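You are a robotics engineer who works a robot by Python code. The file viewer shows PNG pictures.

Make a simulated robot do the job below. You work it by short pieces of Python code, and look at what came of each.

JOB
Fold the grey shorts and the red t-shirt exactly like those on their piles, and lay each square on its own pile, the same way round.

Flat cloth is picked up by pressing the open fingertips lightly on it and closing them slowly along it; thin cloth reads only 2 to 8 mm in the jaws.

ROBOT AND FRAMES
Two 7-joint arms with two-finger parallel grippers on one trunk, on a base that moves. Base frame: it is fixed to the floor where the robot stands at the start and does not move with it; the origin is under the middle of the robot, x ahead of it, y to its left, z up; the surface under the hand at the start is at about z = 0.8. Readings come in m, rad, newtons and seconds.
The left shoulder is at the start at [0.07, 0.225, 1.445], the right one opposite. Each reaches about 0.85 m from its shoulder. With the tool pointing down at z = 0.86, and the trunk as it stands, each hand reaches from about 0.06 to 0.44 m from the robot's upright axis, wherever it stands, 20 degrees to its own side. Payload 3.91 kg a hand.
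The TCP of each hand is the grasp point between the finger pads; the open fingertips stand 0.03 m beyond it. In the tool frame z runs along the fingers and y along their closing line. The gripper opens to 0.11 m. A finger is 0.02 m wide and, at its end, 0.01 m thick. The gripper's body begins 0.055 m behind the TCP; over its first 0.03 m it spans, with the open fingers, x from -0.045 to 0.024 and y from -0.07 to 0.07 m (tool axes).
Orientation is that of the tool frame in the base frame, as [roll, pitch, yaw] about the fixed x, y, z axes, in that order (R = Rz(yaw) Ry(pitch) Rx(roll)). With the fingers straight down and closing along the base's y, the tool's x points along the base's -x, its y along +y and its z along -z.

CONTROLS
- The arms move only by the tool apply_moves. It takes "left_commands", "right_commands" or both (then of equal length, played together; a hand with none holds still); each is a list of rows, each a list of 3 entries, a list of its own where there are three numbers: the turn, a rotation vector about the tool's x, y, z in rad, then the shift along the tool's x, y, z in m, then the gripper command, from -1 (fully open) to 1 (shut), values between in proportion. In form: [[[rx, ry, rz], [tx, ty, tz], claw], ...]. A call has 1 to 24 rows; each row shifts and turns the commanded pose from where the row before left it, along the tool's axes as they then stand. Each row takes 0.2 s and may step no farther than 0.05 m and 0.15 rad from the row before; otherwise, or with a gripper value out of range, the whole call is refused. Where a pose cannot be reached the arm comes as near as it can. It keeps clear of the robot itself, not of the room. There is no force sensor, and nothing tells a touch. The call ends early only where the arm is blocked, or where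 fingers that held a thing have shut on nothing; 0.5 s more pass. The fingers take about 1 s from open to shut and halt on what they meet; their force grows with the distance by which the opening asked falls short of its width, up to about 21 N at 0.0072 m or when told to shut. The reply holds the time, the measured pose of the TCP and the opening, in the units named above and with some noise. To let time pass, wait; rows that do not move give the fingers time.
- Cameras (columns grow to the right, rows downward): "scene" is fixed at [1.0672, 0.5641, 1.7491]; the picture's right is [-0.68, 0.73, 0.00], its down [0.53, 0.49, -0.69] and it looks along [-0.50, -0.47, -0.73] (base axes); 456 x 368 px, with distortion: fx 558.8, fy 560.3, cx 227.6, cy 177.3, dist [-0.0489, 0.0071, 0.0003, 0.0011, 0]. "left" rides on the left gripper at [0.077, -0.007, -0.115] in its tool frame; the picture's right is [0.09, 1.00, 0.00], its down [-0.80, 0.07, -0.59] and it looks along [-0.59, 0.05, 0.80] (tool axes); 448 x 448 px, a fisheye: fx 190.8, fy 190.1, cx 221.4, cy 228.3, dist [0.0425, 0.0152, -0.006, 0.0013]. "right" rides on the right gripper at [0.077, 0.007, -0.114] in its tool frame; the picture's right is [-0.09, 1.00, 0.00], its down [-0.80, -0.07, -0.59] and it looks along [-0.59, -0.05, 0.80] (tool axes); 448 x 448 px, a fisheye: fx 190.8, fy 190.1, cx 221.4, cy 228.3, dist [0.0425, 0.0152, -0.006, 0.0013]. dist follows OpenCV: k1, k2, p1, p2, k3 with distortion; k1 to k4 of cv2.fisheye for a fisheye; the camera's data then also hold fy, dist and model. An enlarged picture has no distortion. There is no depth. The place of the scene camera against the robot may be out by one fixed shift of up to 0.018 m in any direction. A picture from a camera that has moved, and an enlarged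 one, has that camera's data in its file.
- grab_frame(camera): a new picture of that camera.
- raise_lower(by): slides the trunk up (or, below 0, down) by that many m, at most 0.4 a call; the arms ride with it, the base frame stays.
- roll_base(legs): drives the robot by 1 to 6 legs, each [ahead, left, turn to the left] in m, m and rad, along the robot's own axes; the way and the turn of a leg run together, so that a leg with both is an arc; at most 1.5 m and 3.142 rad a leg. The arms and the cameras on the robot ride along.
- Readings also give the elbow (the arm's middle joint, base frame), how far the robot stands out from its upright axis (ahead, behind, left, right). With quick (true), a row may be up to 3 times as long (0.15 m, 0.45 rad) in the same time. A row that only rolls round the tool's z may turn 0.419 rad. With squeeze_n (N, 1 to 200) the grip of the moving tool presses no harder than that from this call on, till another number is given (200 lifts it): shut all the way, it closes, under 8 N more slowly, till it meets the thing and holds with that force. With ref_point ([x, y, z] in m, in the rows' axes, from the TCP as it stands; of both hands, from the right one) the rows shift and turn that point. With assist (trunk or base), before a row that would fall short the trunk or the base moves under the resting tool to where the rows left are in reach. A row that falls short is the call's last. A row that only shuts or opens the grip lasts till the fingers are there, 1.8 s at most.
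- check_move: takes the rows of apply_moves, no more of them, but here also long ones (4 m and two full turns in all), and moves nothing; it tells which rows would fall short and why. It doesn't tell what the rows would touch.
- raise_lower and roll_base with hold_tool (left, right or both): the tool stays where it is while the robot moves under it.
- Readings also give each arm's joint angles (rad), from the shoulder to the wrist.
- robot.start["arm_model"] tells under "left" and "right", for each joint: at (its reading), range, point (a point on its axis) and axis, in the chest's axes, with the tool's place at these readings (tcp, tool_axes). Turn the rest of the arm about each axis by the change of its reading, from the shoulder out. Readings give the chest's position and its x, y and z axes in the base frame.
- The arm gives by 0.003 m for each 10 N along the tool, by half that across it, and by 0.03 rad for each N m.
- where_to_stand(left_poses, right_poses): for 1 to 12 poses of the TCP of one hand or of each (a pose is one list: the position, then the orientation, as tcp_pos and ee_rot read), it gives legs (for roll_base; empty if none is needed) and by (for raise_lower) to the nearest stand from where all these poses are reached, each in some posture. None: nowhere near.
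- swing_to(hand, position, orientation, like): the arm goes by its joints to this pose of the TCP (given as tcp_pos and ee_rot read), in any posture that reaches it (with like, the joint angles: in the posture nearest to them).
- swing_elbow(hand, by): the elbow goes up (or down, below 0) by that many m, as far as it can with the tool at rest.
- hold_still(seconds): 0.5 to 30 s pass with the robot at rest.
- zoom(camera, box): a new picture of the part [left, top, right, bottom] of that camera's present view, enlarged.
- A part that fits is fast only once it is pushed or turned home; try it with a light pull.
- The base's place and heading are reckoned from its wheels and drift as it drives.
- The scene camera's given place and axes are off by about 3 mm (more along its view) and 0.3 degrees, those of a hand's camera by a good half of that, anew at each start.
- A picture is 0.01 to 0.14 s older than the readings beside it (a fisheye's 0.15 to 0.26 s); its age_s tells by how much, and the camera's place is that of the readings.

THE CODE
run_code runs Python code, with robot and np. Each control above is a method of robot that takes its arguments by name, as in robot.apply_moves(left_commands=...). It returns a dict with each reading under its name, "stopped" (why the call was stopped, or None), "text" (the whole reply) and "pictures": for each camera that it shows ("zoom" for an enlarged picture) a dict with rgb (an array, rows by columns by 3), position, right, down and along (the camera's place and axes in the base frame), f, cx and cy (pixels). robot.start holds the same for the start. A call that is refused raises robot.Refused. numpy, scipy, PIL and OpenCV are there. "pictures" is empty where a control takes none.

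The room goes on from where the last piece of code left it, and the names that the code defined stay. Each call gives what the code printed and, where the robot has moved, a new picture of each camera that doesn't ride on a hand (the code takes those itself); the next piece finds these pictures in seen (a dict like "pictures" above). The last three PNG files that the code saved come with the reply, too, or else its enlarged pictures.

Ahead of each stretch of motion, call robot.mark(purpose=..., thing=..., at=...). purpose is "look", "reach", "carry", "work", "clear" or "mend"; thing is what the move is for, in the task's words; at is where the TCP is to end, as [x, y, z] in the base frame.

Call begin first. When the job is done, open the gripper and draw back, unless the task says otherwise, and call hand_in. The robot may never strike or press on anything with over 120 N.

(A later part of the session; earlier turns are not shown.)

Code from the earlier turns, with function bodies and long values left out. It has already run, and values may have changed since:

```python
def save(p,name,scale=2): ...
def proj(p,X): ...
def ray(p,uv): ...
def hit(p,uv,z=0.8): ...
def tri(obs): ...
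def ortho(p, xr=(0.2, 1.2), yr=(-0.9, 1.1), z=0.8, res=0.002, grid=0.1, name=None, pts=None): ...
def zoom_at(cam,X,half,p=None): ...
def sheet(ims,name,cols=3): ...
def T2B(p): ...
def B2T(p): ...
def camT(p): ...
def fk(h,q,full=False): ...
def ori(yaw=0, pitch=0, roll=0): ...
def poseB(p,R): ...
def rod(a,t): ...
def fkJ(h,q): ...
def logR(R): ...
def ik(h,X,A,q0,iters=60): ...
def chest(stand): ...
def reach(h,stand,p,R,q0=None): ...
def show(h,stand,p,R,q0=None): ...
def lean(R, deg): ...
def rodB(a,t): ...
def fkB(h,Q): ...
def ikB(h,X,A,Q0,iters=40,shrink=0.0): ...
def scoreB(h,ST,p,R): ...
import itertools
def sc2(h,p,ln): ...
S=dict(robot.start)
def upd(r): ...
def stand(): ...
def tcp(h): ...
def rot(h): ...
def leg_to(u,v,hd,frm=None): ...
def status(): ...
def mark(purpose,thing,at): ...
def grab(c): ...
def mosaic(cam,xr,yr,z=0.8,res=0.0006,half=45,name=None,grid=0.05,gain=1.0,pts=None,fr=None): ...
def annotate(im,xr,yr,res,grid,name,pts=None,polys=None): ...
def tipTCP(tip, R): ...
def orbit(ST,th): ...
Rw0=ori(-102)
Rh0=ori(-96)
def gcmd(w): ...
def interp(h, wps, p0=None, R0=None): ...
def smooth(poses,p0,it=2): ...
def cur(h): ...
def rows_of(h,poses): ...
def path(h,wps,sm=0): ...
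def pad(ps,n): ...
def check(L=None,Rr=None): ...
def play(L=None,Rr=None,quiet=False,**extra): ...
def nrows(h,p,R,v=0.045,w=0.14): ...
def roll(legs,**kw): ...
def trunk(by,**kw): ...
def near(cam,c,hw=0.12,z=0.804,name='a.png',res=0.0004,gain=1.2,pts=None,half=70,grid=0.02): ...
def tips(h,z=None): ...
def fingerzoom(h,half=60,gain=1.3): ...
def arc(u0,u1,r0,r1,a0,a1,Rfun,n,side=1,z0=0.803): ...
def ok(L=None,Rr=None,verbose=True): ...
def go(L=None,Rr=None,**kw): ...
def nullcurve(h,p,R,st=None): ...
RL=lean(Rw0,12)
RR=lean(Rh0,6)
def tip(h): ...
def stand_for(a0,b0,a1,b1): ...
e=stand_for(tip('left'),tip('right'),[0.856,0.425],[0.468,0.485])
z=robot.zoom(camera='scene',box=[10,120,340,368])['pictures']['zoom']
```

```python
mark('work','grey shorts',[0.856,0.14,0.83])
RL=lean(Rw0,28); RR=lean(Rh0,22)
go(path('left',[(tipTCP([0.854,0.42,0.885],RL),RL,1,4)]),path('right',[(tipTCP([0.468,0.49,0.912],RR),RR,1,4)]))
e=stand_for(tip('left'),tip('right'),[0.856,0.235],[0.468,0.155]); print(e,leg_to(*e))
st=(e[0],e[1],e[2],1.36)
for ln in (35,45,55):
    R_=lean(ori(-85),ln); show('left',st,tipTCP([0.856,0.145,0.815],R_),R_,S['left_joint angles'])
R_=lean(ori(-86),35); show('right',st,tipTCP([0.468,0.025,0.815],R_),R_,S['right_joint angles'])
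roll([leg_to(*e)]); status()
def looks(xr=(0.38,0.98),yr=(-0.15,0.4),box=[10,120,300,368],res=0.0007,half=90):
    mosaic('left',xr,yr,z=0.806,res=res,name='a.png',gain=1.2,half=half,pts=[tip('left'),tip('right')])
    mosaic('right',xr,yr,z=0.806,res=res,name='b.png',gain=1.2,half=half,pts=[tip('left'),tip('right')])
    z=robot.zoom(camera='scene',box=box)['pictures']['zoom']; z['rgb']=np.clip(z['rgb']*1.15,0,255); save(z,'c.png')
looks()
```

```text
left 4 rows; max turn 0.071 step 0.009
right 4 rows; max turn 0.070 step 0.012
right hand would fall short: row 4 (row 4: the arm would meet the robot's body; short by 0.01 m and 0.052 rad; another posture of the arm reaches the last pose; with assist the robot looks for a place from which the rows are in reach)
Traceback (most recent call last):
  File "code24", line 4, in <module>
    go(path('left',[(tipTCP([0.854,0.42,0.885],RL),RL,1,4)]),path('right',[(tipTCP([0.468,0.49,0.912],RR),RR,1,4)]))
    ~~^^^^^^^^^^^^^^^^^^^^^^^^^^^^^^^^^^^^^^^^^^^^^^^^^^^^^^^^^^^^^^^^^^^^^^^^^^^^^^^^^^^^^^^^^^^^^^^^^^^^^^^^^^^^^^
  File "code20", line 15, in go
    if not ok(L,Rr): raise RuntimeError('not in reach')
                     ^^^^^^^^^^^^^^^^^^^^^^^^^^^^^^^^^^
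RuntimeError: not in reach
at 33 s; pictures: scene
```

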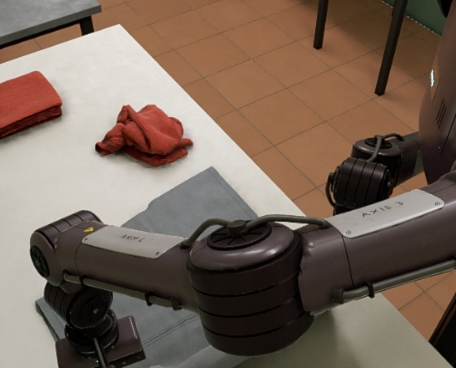

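```python
RL=lean(Rw0,28); RR=lean(Rh0,14)
go(path('left',[(tipTCP([0.854,0.42,0.885],RL),RL,1,4)]),path('right',[(tipTCP([0.468,0.485,0.912],RR),RR,1,4)]))
e=stand_for(tip('left'),tip('right'),[0.856,0.235],[0.468,0.155]); print(e,leg_to(*e))
st=(e[0],e[1],e[2],1.36)
for ln in (35,45,55):
    R_=lean(ori(-85),ln); show('left',st,tipTCP([0.856,0.145,0.815],R_),R_,S['left_joint angles'])
R_=lean(ori(-86),35); show('right',st,tipTCP([0.468,0.025,0.815],R_),R_,S['right_joint angles'])
roll([leg_to(*e)]); status()
def looks(xr=(0.38,0.98),yr=(-0.15,0.4),box=[10,120,300,368],res=0.0007,half=90):
    mosaic('left',xr,yr,z=0.806,res=res,name='a.png',gain=1.2,half=half,pts=[tip('left'),tip('right')])
    mosaic('right',xr,yr,z=0.806,res=res,name='b.png',gain=1.2,half=half,pts=[tip('left'),tip('right')])
    z=robot.zoom(camera='scene',box=box)['pictures']['zoom']; z['rgb']=np.clip(z['rgb']*1.15,0,255); save(z,'c.png')
looks()
```

```text
left 4 rows; max turn 0.071 step 0.009
right 4 rows; max turn 0.035 step 0.012
every row is in reach
left off [-0.0001 -0.0007  0.0005] ang 0.003 open 0.0062
right off [-0.0003 -0.0007  0.0006] ang 0.004 open 0.0039
(np.float64(0.24538124807208672), np.float64(0.12913966748791925), np.float64(-21.009159220513023)) [0.21436407826762152, -0.3543916546931399, 0.3697015495070879]
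l [0.86 0.13 0.84] err 0.076 marg 0.00 [ 1.22 -0.14 -2.57  0.44 -1.32  0.43  1.22] elb [0.62 0.17 1.24]
l [0.86 0.12 0.84] err 0.111 marg 0.00 [ 1.2  -0.17 -2.57  0.46 -1.4   0.37  1.22] elb [0.61 0.16 1.24]
l [0.86 0.12 0.83] err 0.141 marg 0.00 [ 1.18 -0.2  -2.57  0.46 -1.42  0.28  1.22] elb [0.61 0.16 1.23]
r [0.47 0.01 0.84] err 0.001 marg 0.00 [-0.29 -0.4  -0.15  1.65  1.47 -1.73 -0.27] elb [0.21 0.03 1.09]
t 39.2 stand [  0.247   0.14  -21.221   1.361]
  left [0.8633 0.2258 0.9122] z [-0.17  0.44 -0.88] y [ 0.98  0.18 -0.1 ] open 0.006 q [ 1.3   0.02 -2.5   0.36 -1.41  0.56  0.93] elb [0.66 0.22 1.27]
  right [0.4761 0.1545 0.9416] z [-0.09  0.23 -0.97] y [ 0.97  0.26 -0.03] open 0.0039 q [-0.33 -0.07 -0.82  1.95 -0.22 -1.75  1.94] elb [ 0.16 -0.03  1.08]
at 39 s; pictures: scene, a.png, b.png, c.png
```

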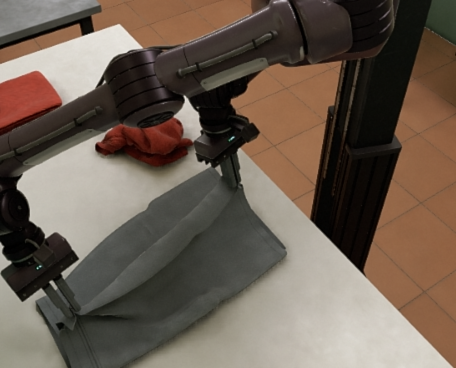

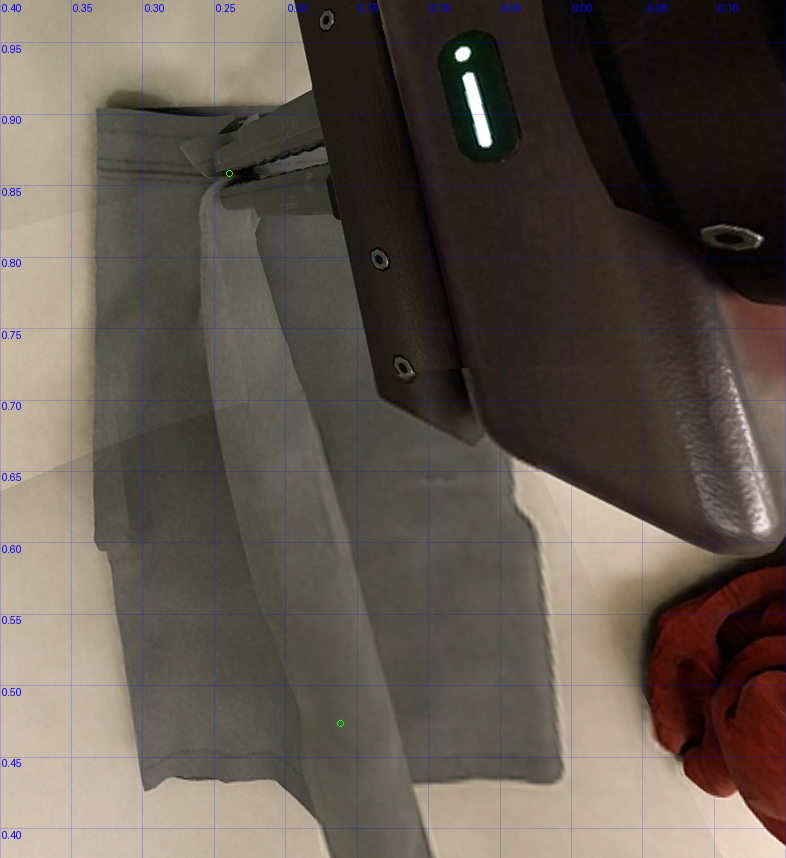

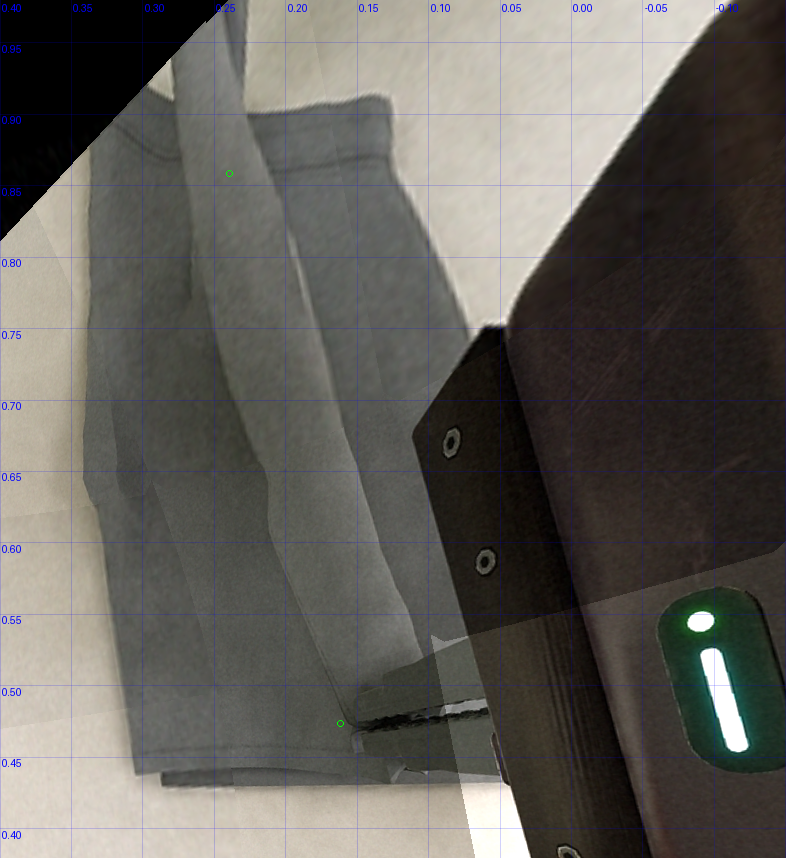

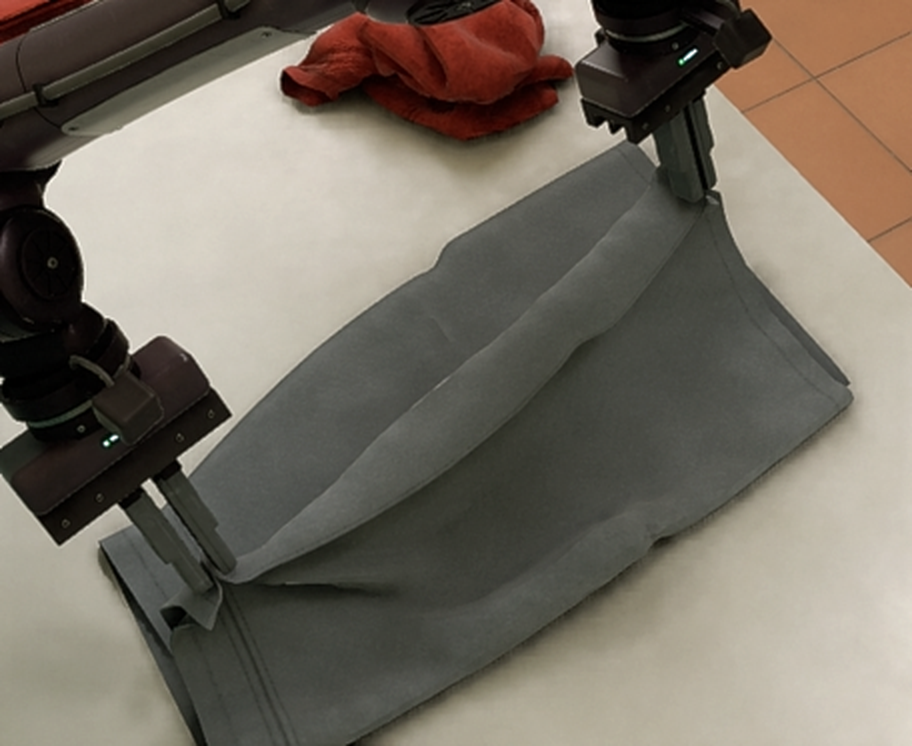

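```python
ST=np.array(list(itertools.product([0.21,0.24,0.27],np.arange(-0.06,0.2,0.03),np.arange(-50,0,5),[1.24,1.28,1.32,1.36])),float)
Rw1=lean(ori(-85),45); Rh1=lean(ori(-86),35); Rhm=lean(ori(-82),22)
s=np.array([scoreB('left',ST,tcp('left'),rot('left')),scoreB('right',ST,tipTCP([0.472,0.115,0.875],Rhm),Rhm),
  scoreB('left',ST,tipTCP([0.858,0.15,0.815],Rw1),Rw1),scoreB('right',ST,tipTCP([0.468,0.025,0.815],Rh1),Rh1)])
m=s.min(0)
for i in np.argsort(-m)[:12]: print(np.round(ST[i],2),np.round(s[:,i],2))
nullcurve('right',tcp('right'),rot('right'))
ok(None,path('right',[(tipTCP([0.472,0.115,0.875],Rhm),Rhm,1,3),(tipTCP([0.468,0.025,0.815],Rh1),Rh1,1,4)]))
```

```text
[  0.24  -0.03 -15.     1.36] [0.3  0.34 0.32 0.4 ]
[  0.21  -0.03 -15.     1.32] [0.29 0.3  0.3  0.4 ]
[ 0.27 -0.06 -5.    1.36] [0.35 0.4  0.28 0.4 ]
[  0.21   0.   -25.     1.36] [0.28 0.26 0.32 0.4 ]
[  0.21  -0.06 -10.     1.28] [0.25 0.26 0.4  0.4 ]
[  0.24  -0.06 -15.     1.36] [0.33 0.25 0.4  0.4 ]
[ 0.24 -0.06 -5.    1.32] [0.35 0.36 0.25 0.4 ]
[  0.27  -0.06 -10.     1.36] [0.24 0.33 0.4  0.4 ]
[ 0.21 -0.06 -5.    1.24] [0.22 0.31 0.36 0.4 ]
[  0.21  -0.03 -10.     1.28] [0.22 0.36 0.35 0.4 ]
[  0.27  -0.03 -10.     1.36] [0.22 0.4  0.4  0.4 ]
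[  0.24  -0.03 -20.     1.36] [0.22 0.27 0.4  0.4 ]
[-0.    0.03 -1.22  1.86  1.02 -1.84  1.18] elb(chest) [ 0.07 -0.22 -0.3 ]
[-0.08  0.03 -1.15  1.89  0.8  -1.8   1.3 ] elb(chest) [ 0.05 -0.22 -0.3 ]
[ 0.03  0.03 -1.26  1.85  1.11 -1.86  1.12] elb(chest) [ 0.08 -0.22 -0.3 ]
[-0.12  0.02 -1.1   1.9   0.66 -1.79  1.38] elb(chest) [ 0.04 -0.21 -0.3 ]
[ 0.11  0.03 -1.33  1.82  1.28 -1.91  1.04] elb(chest) [ 0.1  -0.22 -0.3 ]
[-0.17  0.01 -1.04  1.91  0.5  -1.77  1.48] elb(chest) [ 0.03 -0.21 -0.3 ]
[ 0.14  0.03 -1.36  1.8   1.35 -1.93  1.  ] elb(chest) [ 0.11 -0.22 -0.3 ]
[-0.2   0.   -1.    1.92  0.39 -1.77  1.55] elb(chest) [ 0.02 -0.21 -0.3 ]
[ 0.17  0.03 -1.38  1.8   1.39 -1.95  0.98] elb(chest) [ 0.12 -0.22 -0.3 ]
[-0.22 -0.01 -0.97  1.93  0.3  -1.76  1.6 ] elb(chest) [ 0.01 -0.21 -0.29]
[ 0.17  0.03 -1.39  1.79  1.4  -1.95  0.98] elb(chest) [ 0.12 -0.22 -0.29]
[-0.23 -0.01 -0.96  1.93  0.27 -1.76  1.62] elb(chest) [ 0.01 -0.21 -0.29]
[ 0.21  0.03 -1.42  1.78  1.47 -1.98  0.95] elb(chest) [ 0.13 -0.22 -0.29]
[-0.26 -0.03 -0.91  1.93  0.11 -1.76  1.72] elb(chest) [ 0.   -0.2  -0.29]
[-0.31 -0.08 -0.82  1.93 -0.16 -1.76  1.89] elb(chest) [-0.01 -0.19 -0.29]
[-0.36 -0.14 -0.73  1.92 -0.45 -1.77  2.06] elb(chest) [-0.02 -0.17 -0.28]
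[-0.39 -0.21 -0.65  1.9  -0.7  -1.79  2.21] elb(chest) [-0.03 -0.15 -0.28]
[-0.41 -0.28 -0.58  1.87 -0.92 -1.82  2.34] elb(chest) [-0.03 -0.13 -0.27]
[-0.44 -0.39 -0.48  1.83 -1.22 -1.89  2.51] elb(chest) [-0.03 -0.1  -0.26]
[ 0.85  0.09 -1.53  1.78 -1.47 -0.55 -2.19] elb(chest) [ 0.29 -0.23 -0.2 ]
[ 1.07  0.07 -1.74  1.82 -1.27 -0.39 -2.1 ] elb(chest) [ 0.33 -0.23 -0.15]
[ 1.46 -0.07 -2.07  1.88 -0.9  -0.15 -1.9 ] elb(chest) [ 0.36 -0.19 -0.04]
[ 1.63 -0.19 -2.21  1.9  -0.69 -0.06 -1.78] elb(chest) [ 0.36 -0.15  0.01]
[ 1.89 -0.4  -2.38  1.92 -0.35  0.03 -1.57] elb(chest) [ 0.33 -0.1   0.07]
right 7 rows; max turn 0.068 step 0.029
right hand would fall short: row 3, 4, 5, 6, 7 (row 3: the arm would meet the robot's body; short by 0.008 m and 0.017 rad; another posture of the arm reaches the last pose; with assist the robot looks for a place from which the rows are in reach)
at 39 s; pictures: scene
```

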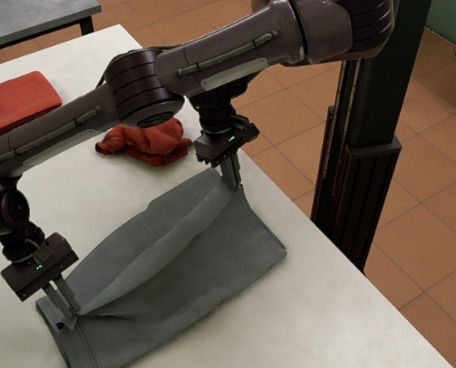

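```python
r=roll([leg_to(0.23,0.0,-17)],hold_tool='both'); print(r['text'][-300:]); status()
L=path('left',[(tipTCP([0.858,0.155,0.822],Rw1),Rw1,1,7)]); Rr=path('right',[(tipTCP([0.470,0.035,0.822],Rh1),Rh1,1,7)])
ok(L,Rr)
```

```text
w: [0.164, -0.111, 1.072]
trunk travel left (down, up): [-0.856, 0.084]
robot x, y, heading: [0.258, 0.0412, -0.583]
stands out: [0.66, 0.26, 0.37, 0.28]
chest position: [0.2608, 0.0382, 1.361]
chest axes: [[0.8355, -0.5495, -0.0033], [0.5495, 0.8355, -0.001], [0.0033, -0.001, 1.0]]
cut short: leg 1
t 41.3 stand [  0.241   0.1   -19.903   1.361]
  left [0.8629 0.2281 0.9126] z [-0.17  0.44 -0.88] y [ 0.98  0.18 -0.1 ] open 0.006 q [ 1.33  0.11 -2.44  0.44 -1.39  0.47  0.9 ] elb [0.66 0.21 1.27]
  right [0.476  0.1567 0.9413] z [-0.09  0.23 -0.97] y [ 0.96  0.26 -0.03] open 0.0039 q [-0.26 -0.11 -0.92  1.85 -0.18 -1.73  2.03] elb [ 0.19 -0.07  1.07]
left 7 rows; max turn 0.051 step 0.017
right 7 rows; max turn 0.061 step 0.024
left hand would fall short: row 1, 2, 3, 4, 5, 6, 7 (row 1: joint 3 at its end (1 is at the shoulder); short by 0.006 m and 0.017 rad; the last pose is in reach with the trunk moved by -0.15 m; with assist the robot looks for a place from which the rows are in reach)
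right hand would fall short: row 3, 4, 5, 6, 7 (row 3: the arm would meet the robot's body; short by 0.023 m and 0.052 rad; another posture of the arm reaches the last pose; with assist the robot looks for a place from which the rows are in reach)
at 42 s; pictures: scene
```

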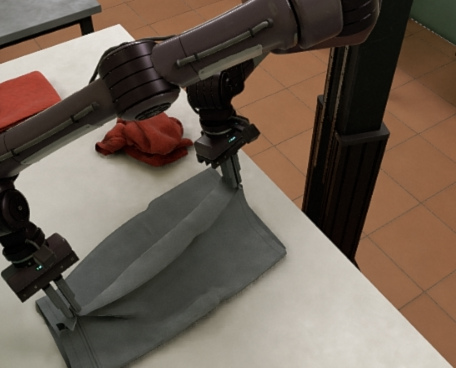

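```python
print(r['text'][:900]); print(r['stopped'])
for yw in (-86,-70,-55,-100):
  for ln in (10,20,30):
    R_=lean(ori(yw),ln); print(yw,ln,ok(None,path('right',[(tipTCP([0.470,0.035,0.822],R_),R_,1,7)]),verbose=False),end='; ')
print()
nullcurve('left',tcp('left'),rot('left'))
```

```text
clock: 41.3
left_tcp_pos: [0.8923, 0.0204, 0.9126]
left_ee_rot: [-3.032, -0.482, 1.464]
left_opening: 0.006
left_joint angles: [1.33, 0.112, -2.445, 0.436, -1.391, 0.468, 0.895]
left_elbow: [0.69, 0.049, 1.275]
right_tcp_pos: [0.4994, 0.0413, 0.9413]
right_ee_rot: [-3.114, -0.244, 1.595]
right_opening: 0.0039
right_joint angles: [-0.26, -0.108, -0.916, 1.852, -0.183, -1.733, 2.028]
right_elbow: [0.164, -0.111, 1.072]
trunk travel left (down, up): [-0.856, 0.084]
robot x, y, heading: [0.258, 0.0412, -0.583]
stands out: [0.66, 0.26, 0.37, 0.28]
chest position: [0.2608, 0.0382, 1.361]
chest axes: [[0.8355, -0.5495, -0.0033], [0.5495, 0.8355, -0.001], [0.0033, -0.001, 1.0]]
cut short: leg 1
None
-86 10 True; -86 20 False; -86 30 False; -70 10 True; -70 20 False; -70 30 False; -55 10 True; -55 20 False; -55 30 False; -100 10 True; -100 20 False; -100 30 False; 
[ 0.58  0.23 -0.27  0.95 -0.05 -1.84 -0.97] elb(chest) [ 0.24  0.29 -0.23]
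[ 0.59  0.24 -0.34  0.94  0.17 -1.84 -1.15] elb(chest) [ 0.24  0.29 -0.23]
[ 0.59  0.22 -0.21  0.94 -0.24 -1.84 -0.82] elb(chest) [ 0.25  0.29 -0.23]
[ 0.6   0.24 -0.37  0.93  0.28 -1.84 -1.23] elb(chest) [ 0.25  0.29 -0.23]
[ 0.6   0.22 -0.18  0.92 -0.34 -1.84 -0.74] elb(chest) [ 0.25  0.29 -0.23]
[ 0.6   0.24 -0.38  0.93  0.3  -1.84 -1.25] elb(chest) [ 0.25  0.29 -0.23]
[ 0.62  0.21 -0.14  0.89 -0.52 -1.84 -0.6 ] elb(chest) [ 0.25  0.28 -0.23]
[ 0.62  0.24 -0.45  0.89  0.5  -1.84 -1.42] elb(chest) [ 0.25  0.29 -0.23]
[ 0.62  0.21 -0.13  0.88 -0.53 -1.84 -0.59] elb(chest) [ 0.25  0.28 -0.23]
[ 0.64  0.23 -0.48  0.86  0.61 -1.84 -1.51] elb(chest) [ 0.26  0.28 -0.22]
[ 0.7   0.2  -0.55  0.75  0.89 -1.84 -1.76] elb(chest) [ 0.27  0.27 -0.21]
[ 0.69  0.2  -0.07  0.76 -0.87 -1.84 -0.29] elb(chest) [ 0.27  0.28 -0.21]
[ 0.73  0.17 -0.57  0.68  1.01 -1.82 -1.87] elb(chest) [ 0.28  0.27 -0.21]
[ 0.72  0.2  -0.06  0.71 -0.96 -1.83 -0.21] elb(chest) [ 0.27  0.28 -0.21]
[ 0.79  0.11 -0.56  0.53  1.19 -1.77 -2.05] elb(chest) [ 0.29  0.25 -0.2 ]
[ 0.77  0.21 -0.07  0.62 -1.09 -1.81 -0.08] elb(chest) [ 0.28  0.28 -0.2 ]
[ 0.8   0.1  -0.54  0.5   1.22 -1.75 -2.08] elb(chest) [ 0.29  0.24 -0.19]
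[ 0.78  0.21 -0.07  0.6  -1.11 -1.8  -0.06] elb(chest) [ 0.29  0.28 -0.19]
[ 0.81  0.09 -0.53  0.47  1.24 -1.73 -2.11] elb(chest) [ 0.3   0.24 -0.19]
[ 0.81  0.21 -0.09  0.56 -1.16 -1.78 -0.01] elb(chest) [ 0.29  0.29 -0.19]
[ 0.97  0.23 -0.32  0.32 -1.33 -1.57  0.2 ] elb(chest) [ 0.32  0.29 -0.15]
[ 1.07 -0.06  0.08  0.03  1.36 -1.11 -2.29] elb(chest) [ 0.34  0.21 -0.12]
[ 1.12  0.19 -0.7   0.1  -1.37 -1.21  0.27] elb(chest) [ 0.34  0.27 -0.11]
[ 1.25 -0.02  1.95  0.28  1.35  0.72 -2.92] elb(chest) [ 0.35  0.24 -0.1 ]
[ 1.36 -0.16  2.16  0.67  1.03  0.82  3.  ] elb(chest) [ 0.36  0.19 -0.07]
[ 1.46 -0.19  2.39  0.83  0.7   0.92  2.7 ] elb(chest) [ 0.36  0.18 -0.05]
[ 1.52 -0.17  2.56  0.91  0.43  0.96  2.47] elb(chest) [ 0.36  0.18 -0.03]
at 42 s; pictures: scene
```

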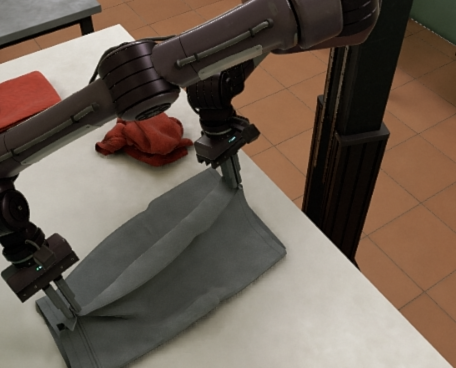

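```python
mark('work','grey shorts',[0.858,0.155,0.857])
RR=lean(ori(-80),12)
go(None,path('right',[(tipTCP([0.472,0.13,0.89],RR),RR,1,3)]))
trunk(-0.052)
s=stand(); roll([leg_to(s[0]-0.002,s[1]-0.07,s[2])]); status()
looks()
```

```text
right 3 rows; max turn 0.040 step 0.013
every row is in reach
right off [ 0.0008 -0.0009  0.0004] ang 0.008 open 0.0039
t 45.7 stand [  0.239   0.029 -20.075   1.309]
  left [0.8608 0.157  0.8606] z [-0.17  0.44 -0.88] y [ 0.98  0.18 -0.1 ] open 0.0065 q [ 1.33  0.11 -2.44  0.43 -1.39  0.47  0.89] elb [0.66 0.14 1.22]
  right [0.4706 0.0541 0.8674] z [ 0.    0.21 -0.98] y [0.98 0.17 0.04] open 0.0039 q [-0.26  0.04 -0.94  1.92 -0.1  -1.61  2.06] elb [ 0.17 -0.18  1.01]
at 46 s; pictures: scene, a.png, b.png, c.png
```

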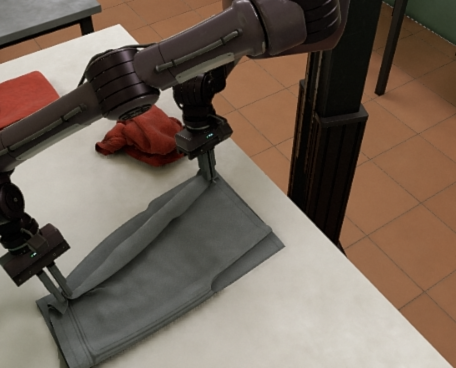

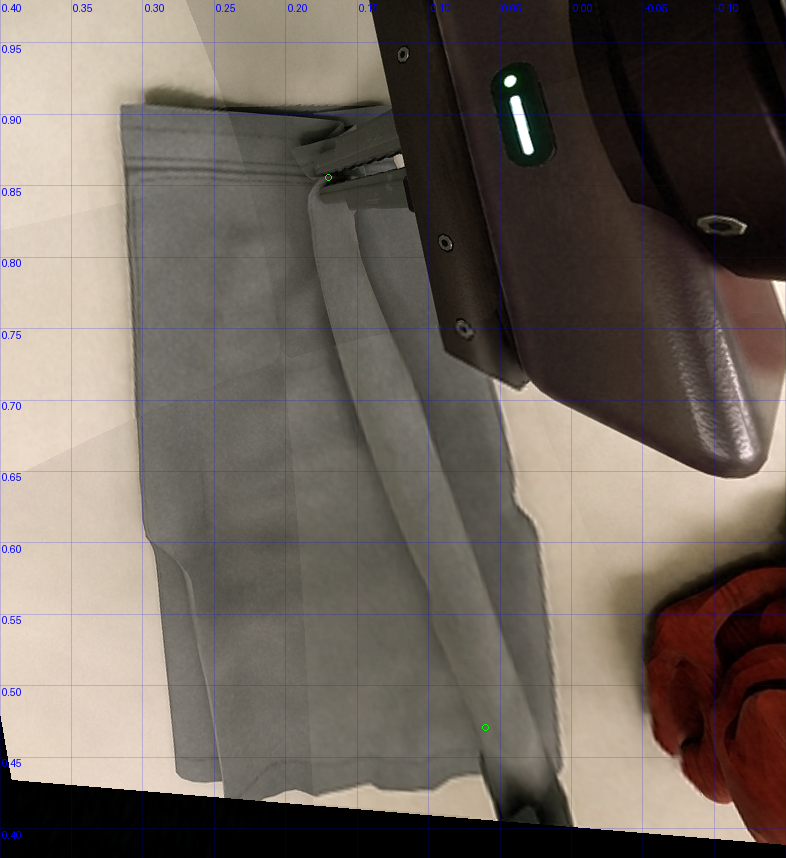

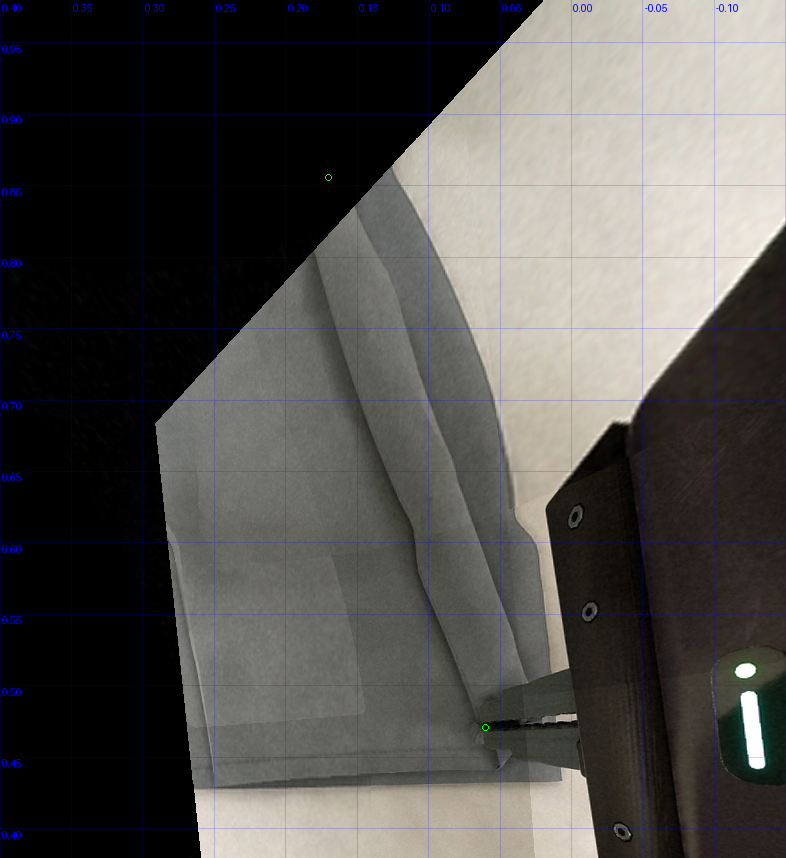

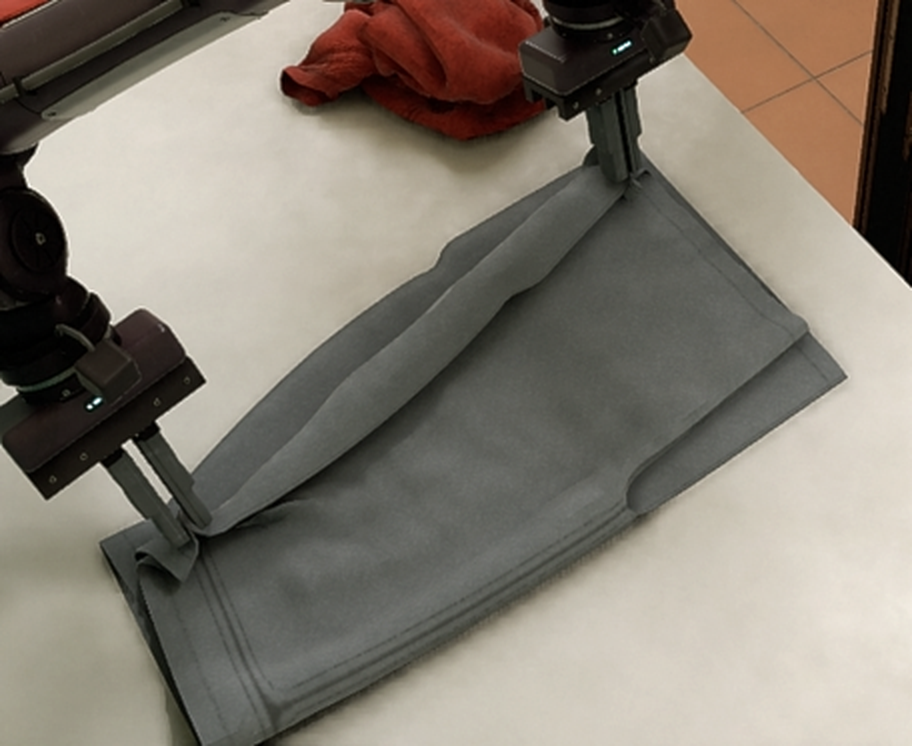

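```python
mark('clear','grey shorts',tcp('left')+[-0.02,0,0.1])
RL=lean(ori(-82),15); RR=lean(ori(-80),5)
L=path('left',[(None,None,gcmd(0.05),3),(None,None,None,1),(tcp('left')+[-0.01,0.0,0.09],RL,None,4)])
Rr=path('right',[(None,None,gcmd(0.05),3),(None,None,None,1),(tcp('right')+[0.02,-0.02,0.07],RR,None,4)])
go(L,Rr); status(); looks()
```

```text
left 8 rows; max turn 0.066 step 0.023
right 8 rows; max turn 0.031 step 0.019
every row is in reach
left off [-0.0003  0.0008 -0.0007] ang 0.003 open 0.0504
right off [ 0.0004  0.0007 -0.0003] ang 0.003 open 0.0499
t 49.9 stand [  0.239   0.029 -20.075   1.311]
  left [0.8506 0.1578 0.9499] z [ 0.    0.26 -0.97] y [0.99 0.14 0.04] open 0.0504 q [ 1.68  0.62 -2.15  1.3  -1.32  0.08  1.16] elb [0.67 0.28 1.33]
  right [0.4909 0.0349 0.9371] z [ 0.    0.09 -1.  ] y [0.98 0.18 0.02] open 0.0499 q [-0.11  0.   -1.    2.02 -0.08 -1.9   2.11] elb [ 0.21 -0.18  1.01]
at 50 s; pictures: scene, a.png, b.png, c.png
```

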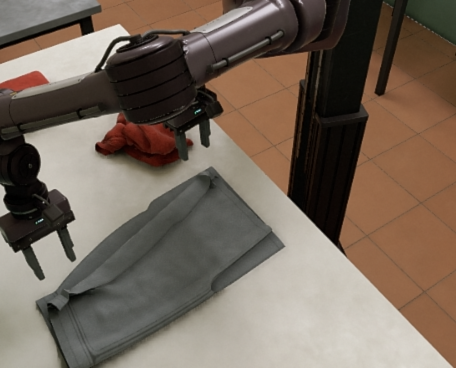

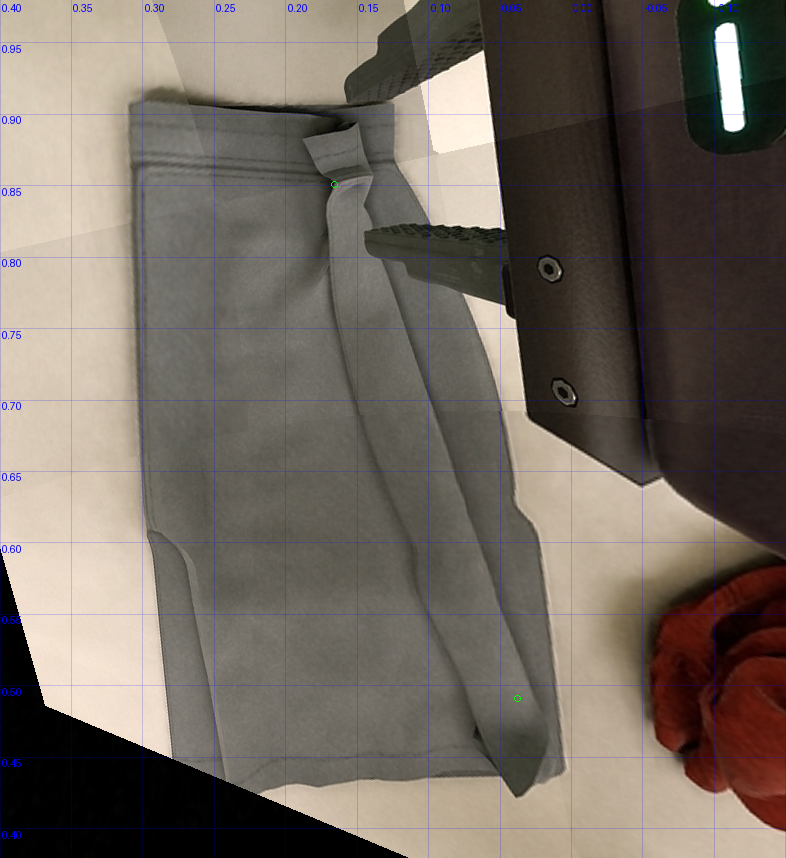

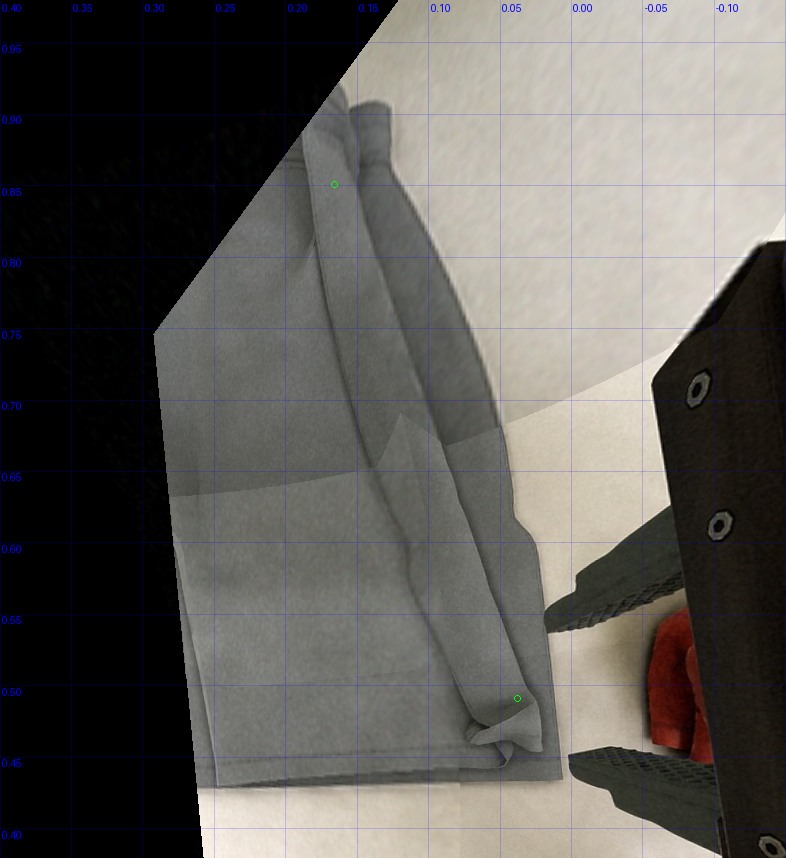

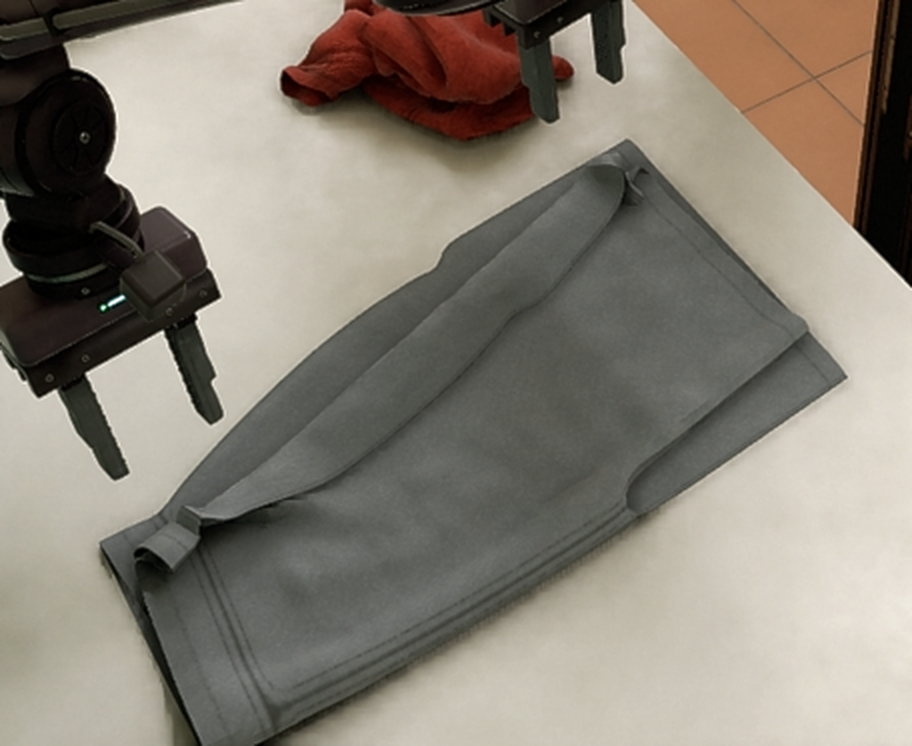

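```python
def spread_pose(pin,yaw,w,tilt,side=1):
    R=ori(yaw,0,-side*tilt); return np.array(pin,float)-side*R[:,1]*w/2-0.03*R[:,2],R
def dvec(yaw): a=np.radians(yaw); return np.array([np.sin(a),-np.cos(a)])
EL=np.array([0.745,0.163]); ER=np.array([0.535,0.094]); ywL=12; ywR=18
pinL=EL-dvec(ywL)*0.040; pinR=ER-dvec(ywR)*0.040
pl,Rl=spread_pose([*pinL,0.84],ywL,0.02,8); pr,Rr_=spread_pose([*pinR,0.84],ywR,0.02,8)
n=max(nrows('left',pl,Rl),nrows('right',pr,Rr_))
L=path('left',[(pl,Rl,gcmd(0.02),n)]); Rr=path('right',[(pr,Rr_,gcmd(0.02),n)])
ok(L,Rr)
pl2,Rl2=spread_pose([*pinL,0.805],ywL,0.11,1); pr2,Rr2=spread_pose([*pinR,0.805],ywR,0.11,1)
ok(path('left',[(pl,Rl,0,n),(pl2,Rl2,0,4)]),path('right',[(pr,Rr_,0,n),(pr2,Rr2,0,4)]))
```

```text
left 13 rows; max turn 0.129 step 0.011
right 13 rows; max turn 0.133 step 0.009
right hand would fall short: row 8, 9, 10, 11, 12, 13 (row 8: the arm would meet the robot's body; short by 0.009 m and 0.122 rad; no clear posture reaches the last pose from here; it does with the base 0.071 m ahead and 0.071 to the left; it does with the tool turned by [0.017, -0.262, 0.035] rad about the base axes; with assist the robot looks for a place from which the rows are in reach)
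left 17 rows; max turn 0.129 step 0.015
right 17 rows; max turn 0.133 step 0.015
right hand would fall short: row 8, 9, 10, 11, 12, 13 (row 8: the arm would meet the robot's body; short by 0.009 m and 0.122 rad; another posture of the arm reaches the last pose; with assist the robot looks for a place from which the rows are in reach)
at 50 s; pictures: scene
```

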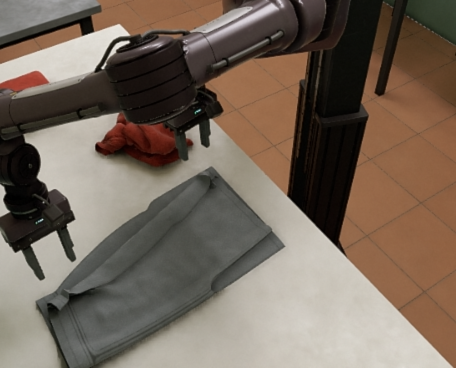

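```python
mark('mend','grey shorts',pl)
roll([leg_to(0.16,0.17,-3)]); status()
n=max(nrows('left',pl,Rl),nrows('right',pr,Rr_))
L=path('left',[(pl+[0,0,0.03],Rl,gcmd(0.02),n)]); Rr=path('right',[(pr+[0,0,0.03],Rr_,gcmd(0.02),n)])
go(L,Rr); status(); looks()
```

```text
t 52.0 stand [ 0.157  0.168 -2.543  1.311]
  left [0.7029 0.4755 0.95  ] z [-0.08  0.25 -0.97] y [0.9  0.43 0.04] open 0.0504 q [ 1.68  0.62 -2.15  1.3  -1.32  0.08  1.16] elb [0.5  0.54 1.33]
  right [0.3964 0.2506 0.9373] z [-0.03  0.08 -1.  ] y [0.89 0.46 0.02] open 0.0499 q [-0.11  0.   -1.    2.02 -0.08 -1.9   2.11] elb [ 0.2  -0.04  1.01]
left 11 rows; max turn 0.126 step 0.026
right 11 rows; max turn 0.129 step 0.017
every row is in reach
left off [ 0.0001 -0.001  -0.0004] ang 0.006 open 0.0203
right off [-0.0002 -0.0009 -0.0002] ang 0.003 open 0.0203
t 54.7 stand [ 0.157  0.168 -2.657  1.31 ]
  left [0.738  0.1955 0.9007] z [ 0.03 -0.14 -0.99] y [-0.21  0.97 -0.14] open 0.0203 q [ 1.37  0.21 -1.74  0.99 -1.16  0.02  2.62] elb [0.53 0.42 1.25]
  right [0.5243 0.1257 0.9009] z [ 0.05 -0.13 -0.99] y [-0.31  0.94 -0.14] open 0.0203 q [-0.03 -0.04 -0.52  1.86 -0.58 -1.92  0.72] elb [ 0.23 -0.04  1.01]
at 55 s; pictures: scene, a.png, b.png, c.png
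```

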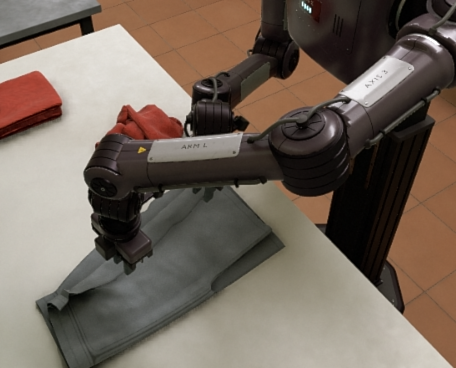

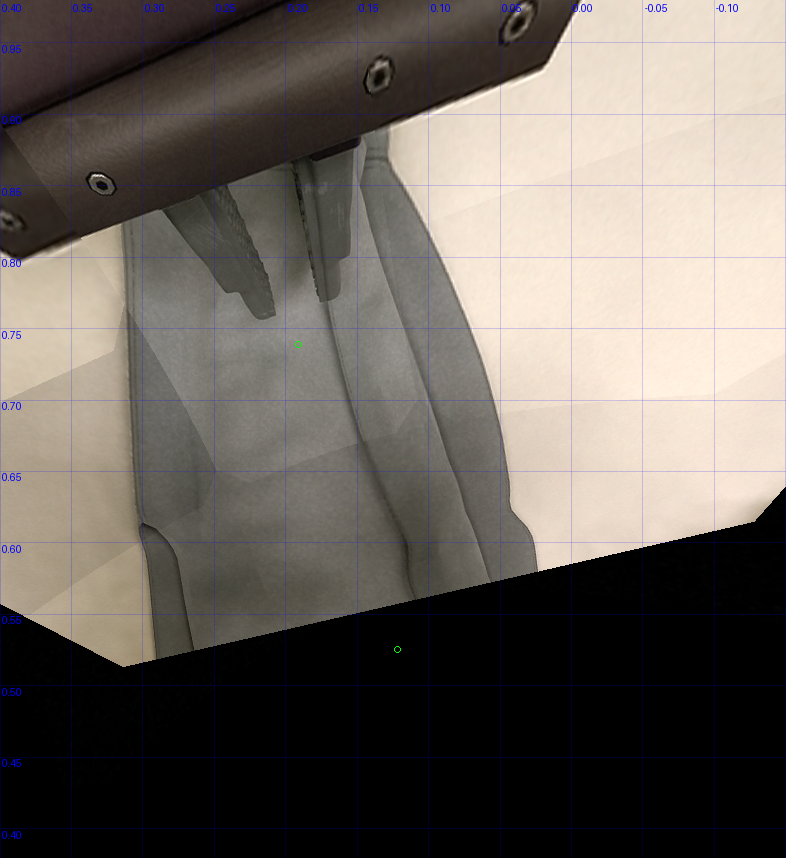

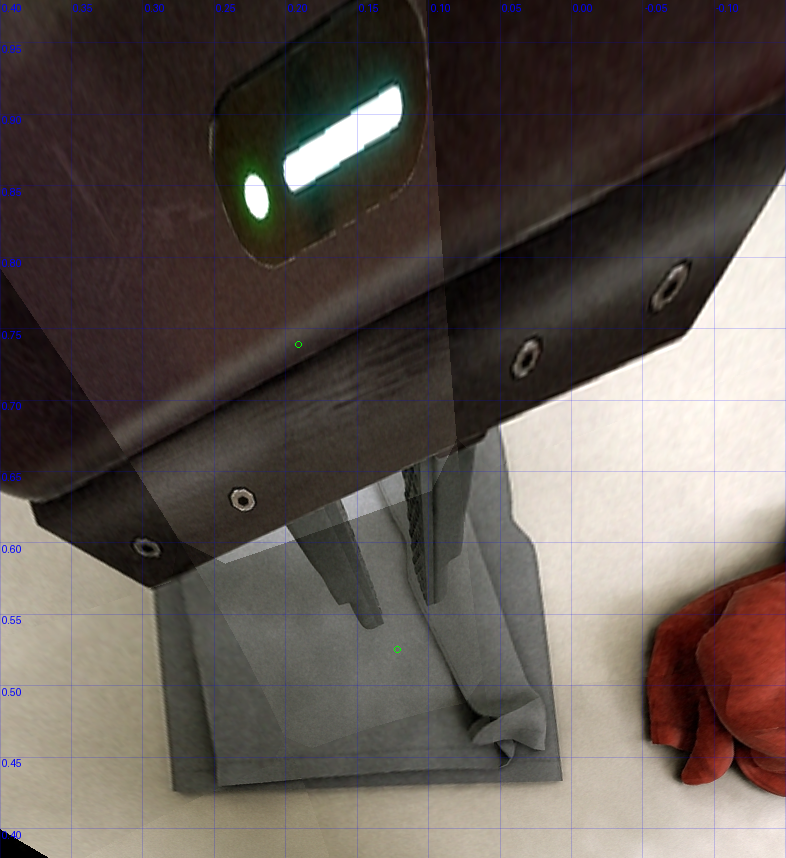

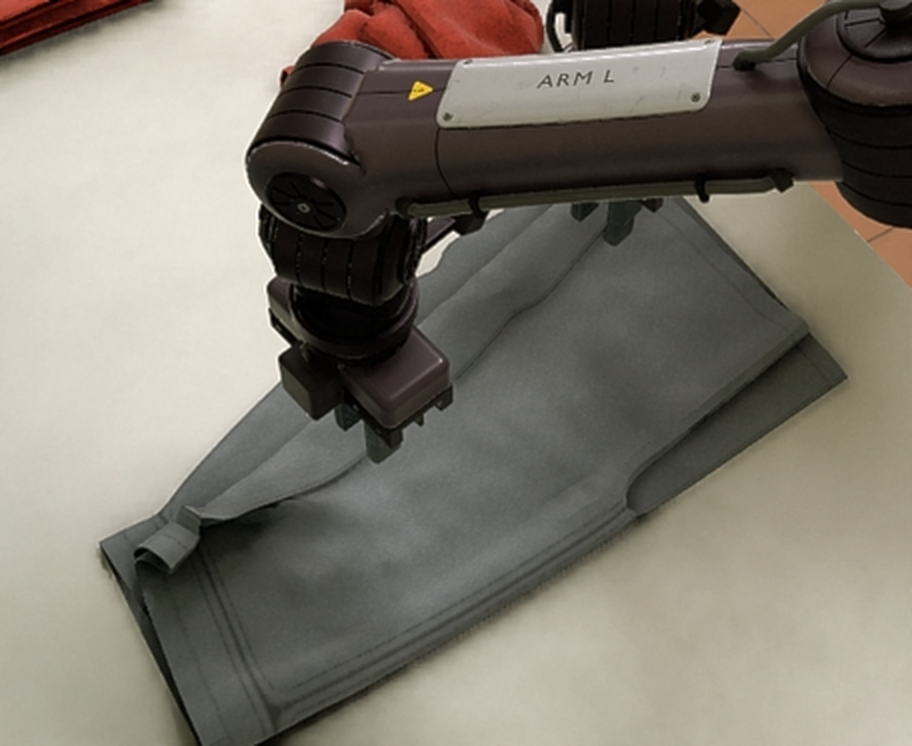

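```python
pinL=pinL+[0,0.003]
pl,Rl=spread_pose([*pinL,0.805],ywL,0.02,8); pr,Rr_=spread_pose([*pinR,0.805],ywR,0.02,8)
go(path('left',[(pl+[0,0,0.012],Rl,None,2),(pl,None,None,2)]),path('right',[(pr+[0,0,0.012],Rr_,None,2),(pr,None,None,2)]))
sheet([fingerzoom('left'),fingerzoom('right')],'c.png')
```

```text
left 4 rows; max turn 0.000 step 0.027
right 4 rows; max turn 0.000 step 0.026
every row is in reach
left off [ 0.0012 -0.0017  0.0011] ang 0.004 open 0.0203
right off [-0.0004 -0.001   0.0013] ang 0.004 open 0.02
at 56 s; pictures: scene, c.png
```

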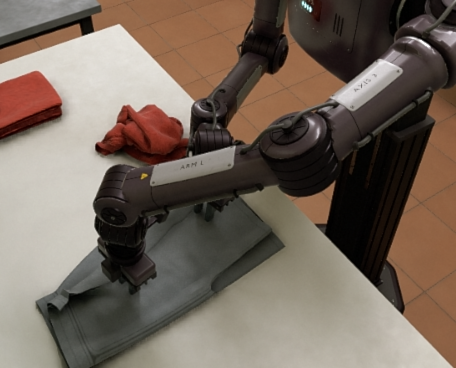

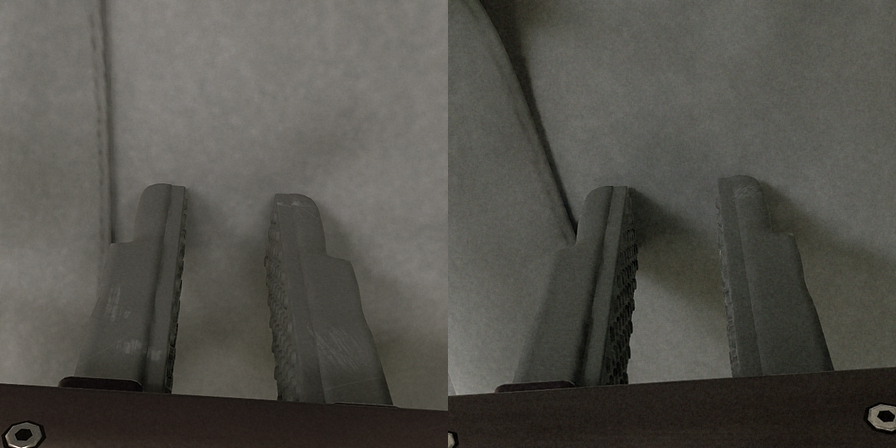

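```python
def spread(pin,yaw,w0,w1,n,dz0=0.0028,dz1=0.002,side=1):
    out=[]; ws=np.linspace(w0,w1,n+1)
    for k in range(1,n+2):
        wp=ws[k-1]; wg=ws[min(k,n)]; dz=dz0+(dz1-dz0)*(k-1)/n
        p,R=spread_pose(pin,yaw,wp,np.degrees(np.arcsin(dz/wp)),side); out.append((p,R,gcmd(wg)))
    return out
go(spread([*pinL,0.805],ywL,0.02,0.065,6,0.0028,0.002),spread([*pinR,0.805],ywR,0.02,0.065,6,0.0028,0.002))
sheet([fingerzoom('left',90),fingerzoom('right',90)],'b.png')
def szoom(box,name='c.png',gain=1.15):
    z=robot.zoom(camera='scene',box=box)['pictures']['zoom']; z2=dict(z); z2['rgb']=np.clip(z['rgb']*gain,0,255); save(z2,name); return z
_=szoom([10,120,300,368])
```

```text
left 7 rows; max turn 0.043 step 0.005
right 7 rows; max turn 0.043 step 0.005
every row is in reach
left off [ 0.0014 -0.0018  0.0006] ang 0.004 open 0.065
right off [-0.0005 -0.0011  0.0011] ang 0.007 open 0.0647
at 58 s; pictures: scene, b.png, c.png
```

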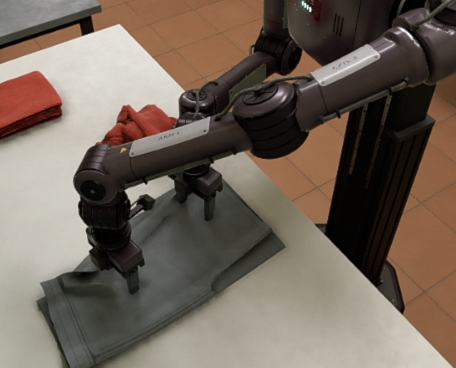

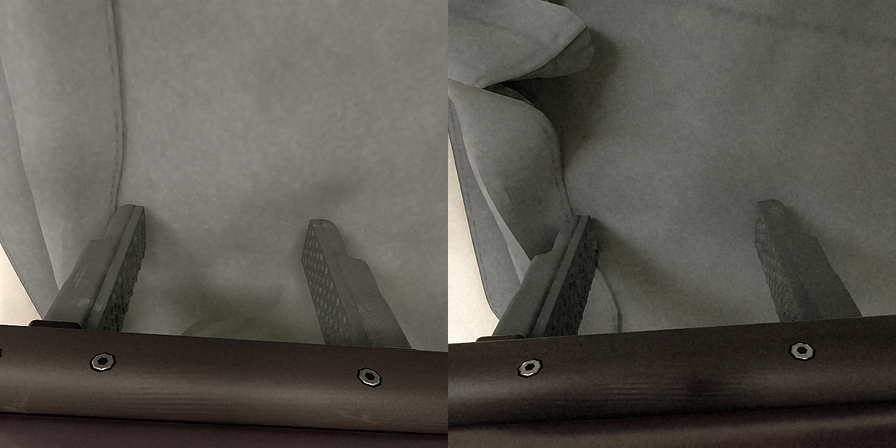

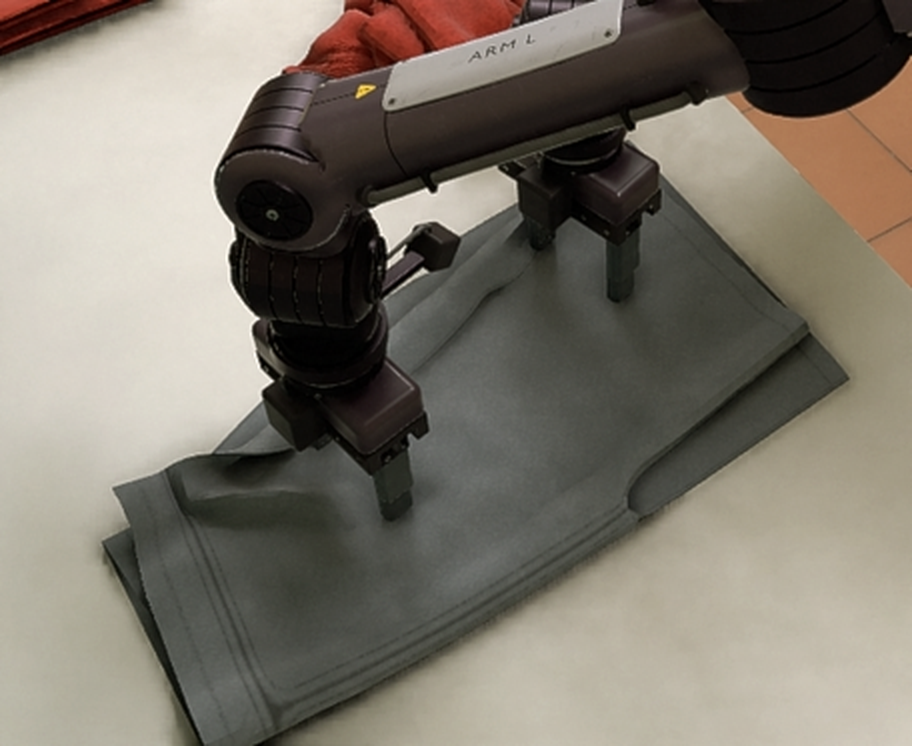

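```python
go(spread([*pinL,0.805],ywL,0.065,0.11,6,0.002,0.001),spread([*pinR,0.805],ywR,0.065,0.11,6,0.002,0.001))
sheet([fingerzoom('left',120),fingerzoom('right',120)],'b.png')
_=szoom([10,120,300,368])
```

```text
left 7 rows; max turn 0.005 step 0.004
right 7 rows; max turn 0.005 step 0.004
every row is in reach
left off [ 0.002  -0.0014  0.0004] ang 0.004 open 0.11
right off [-0.0001 -0.0012  0.0012] ang 0.003 open 0.1095
at 61 s; pictures: scene, b.png, c.png
```

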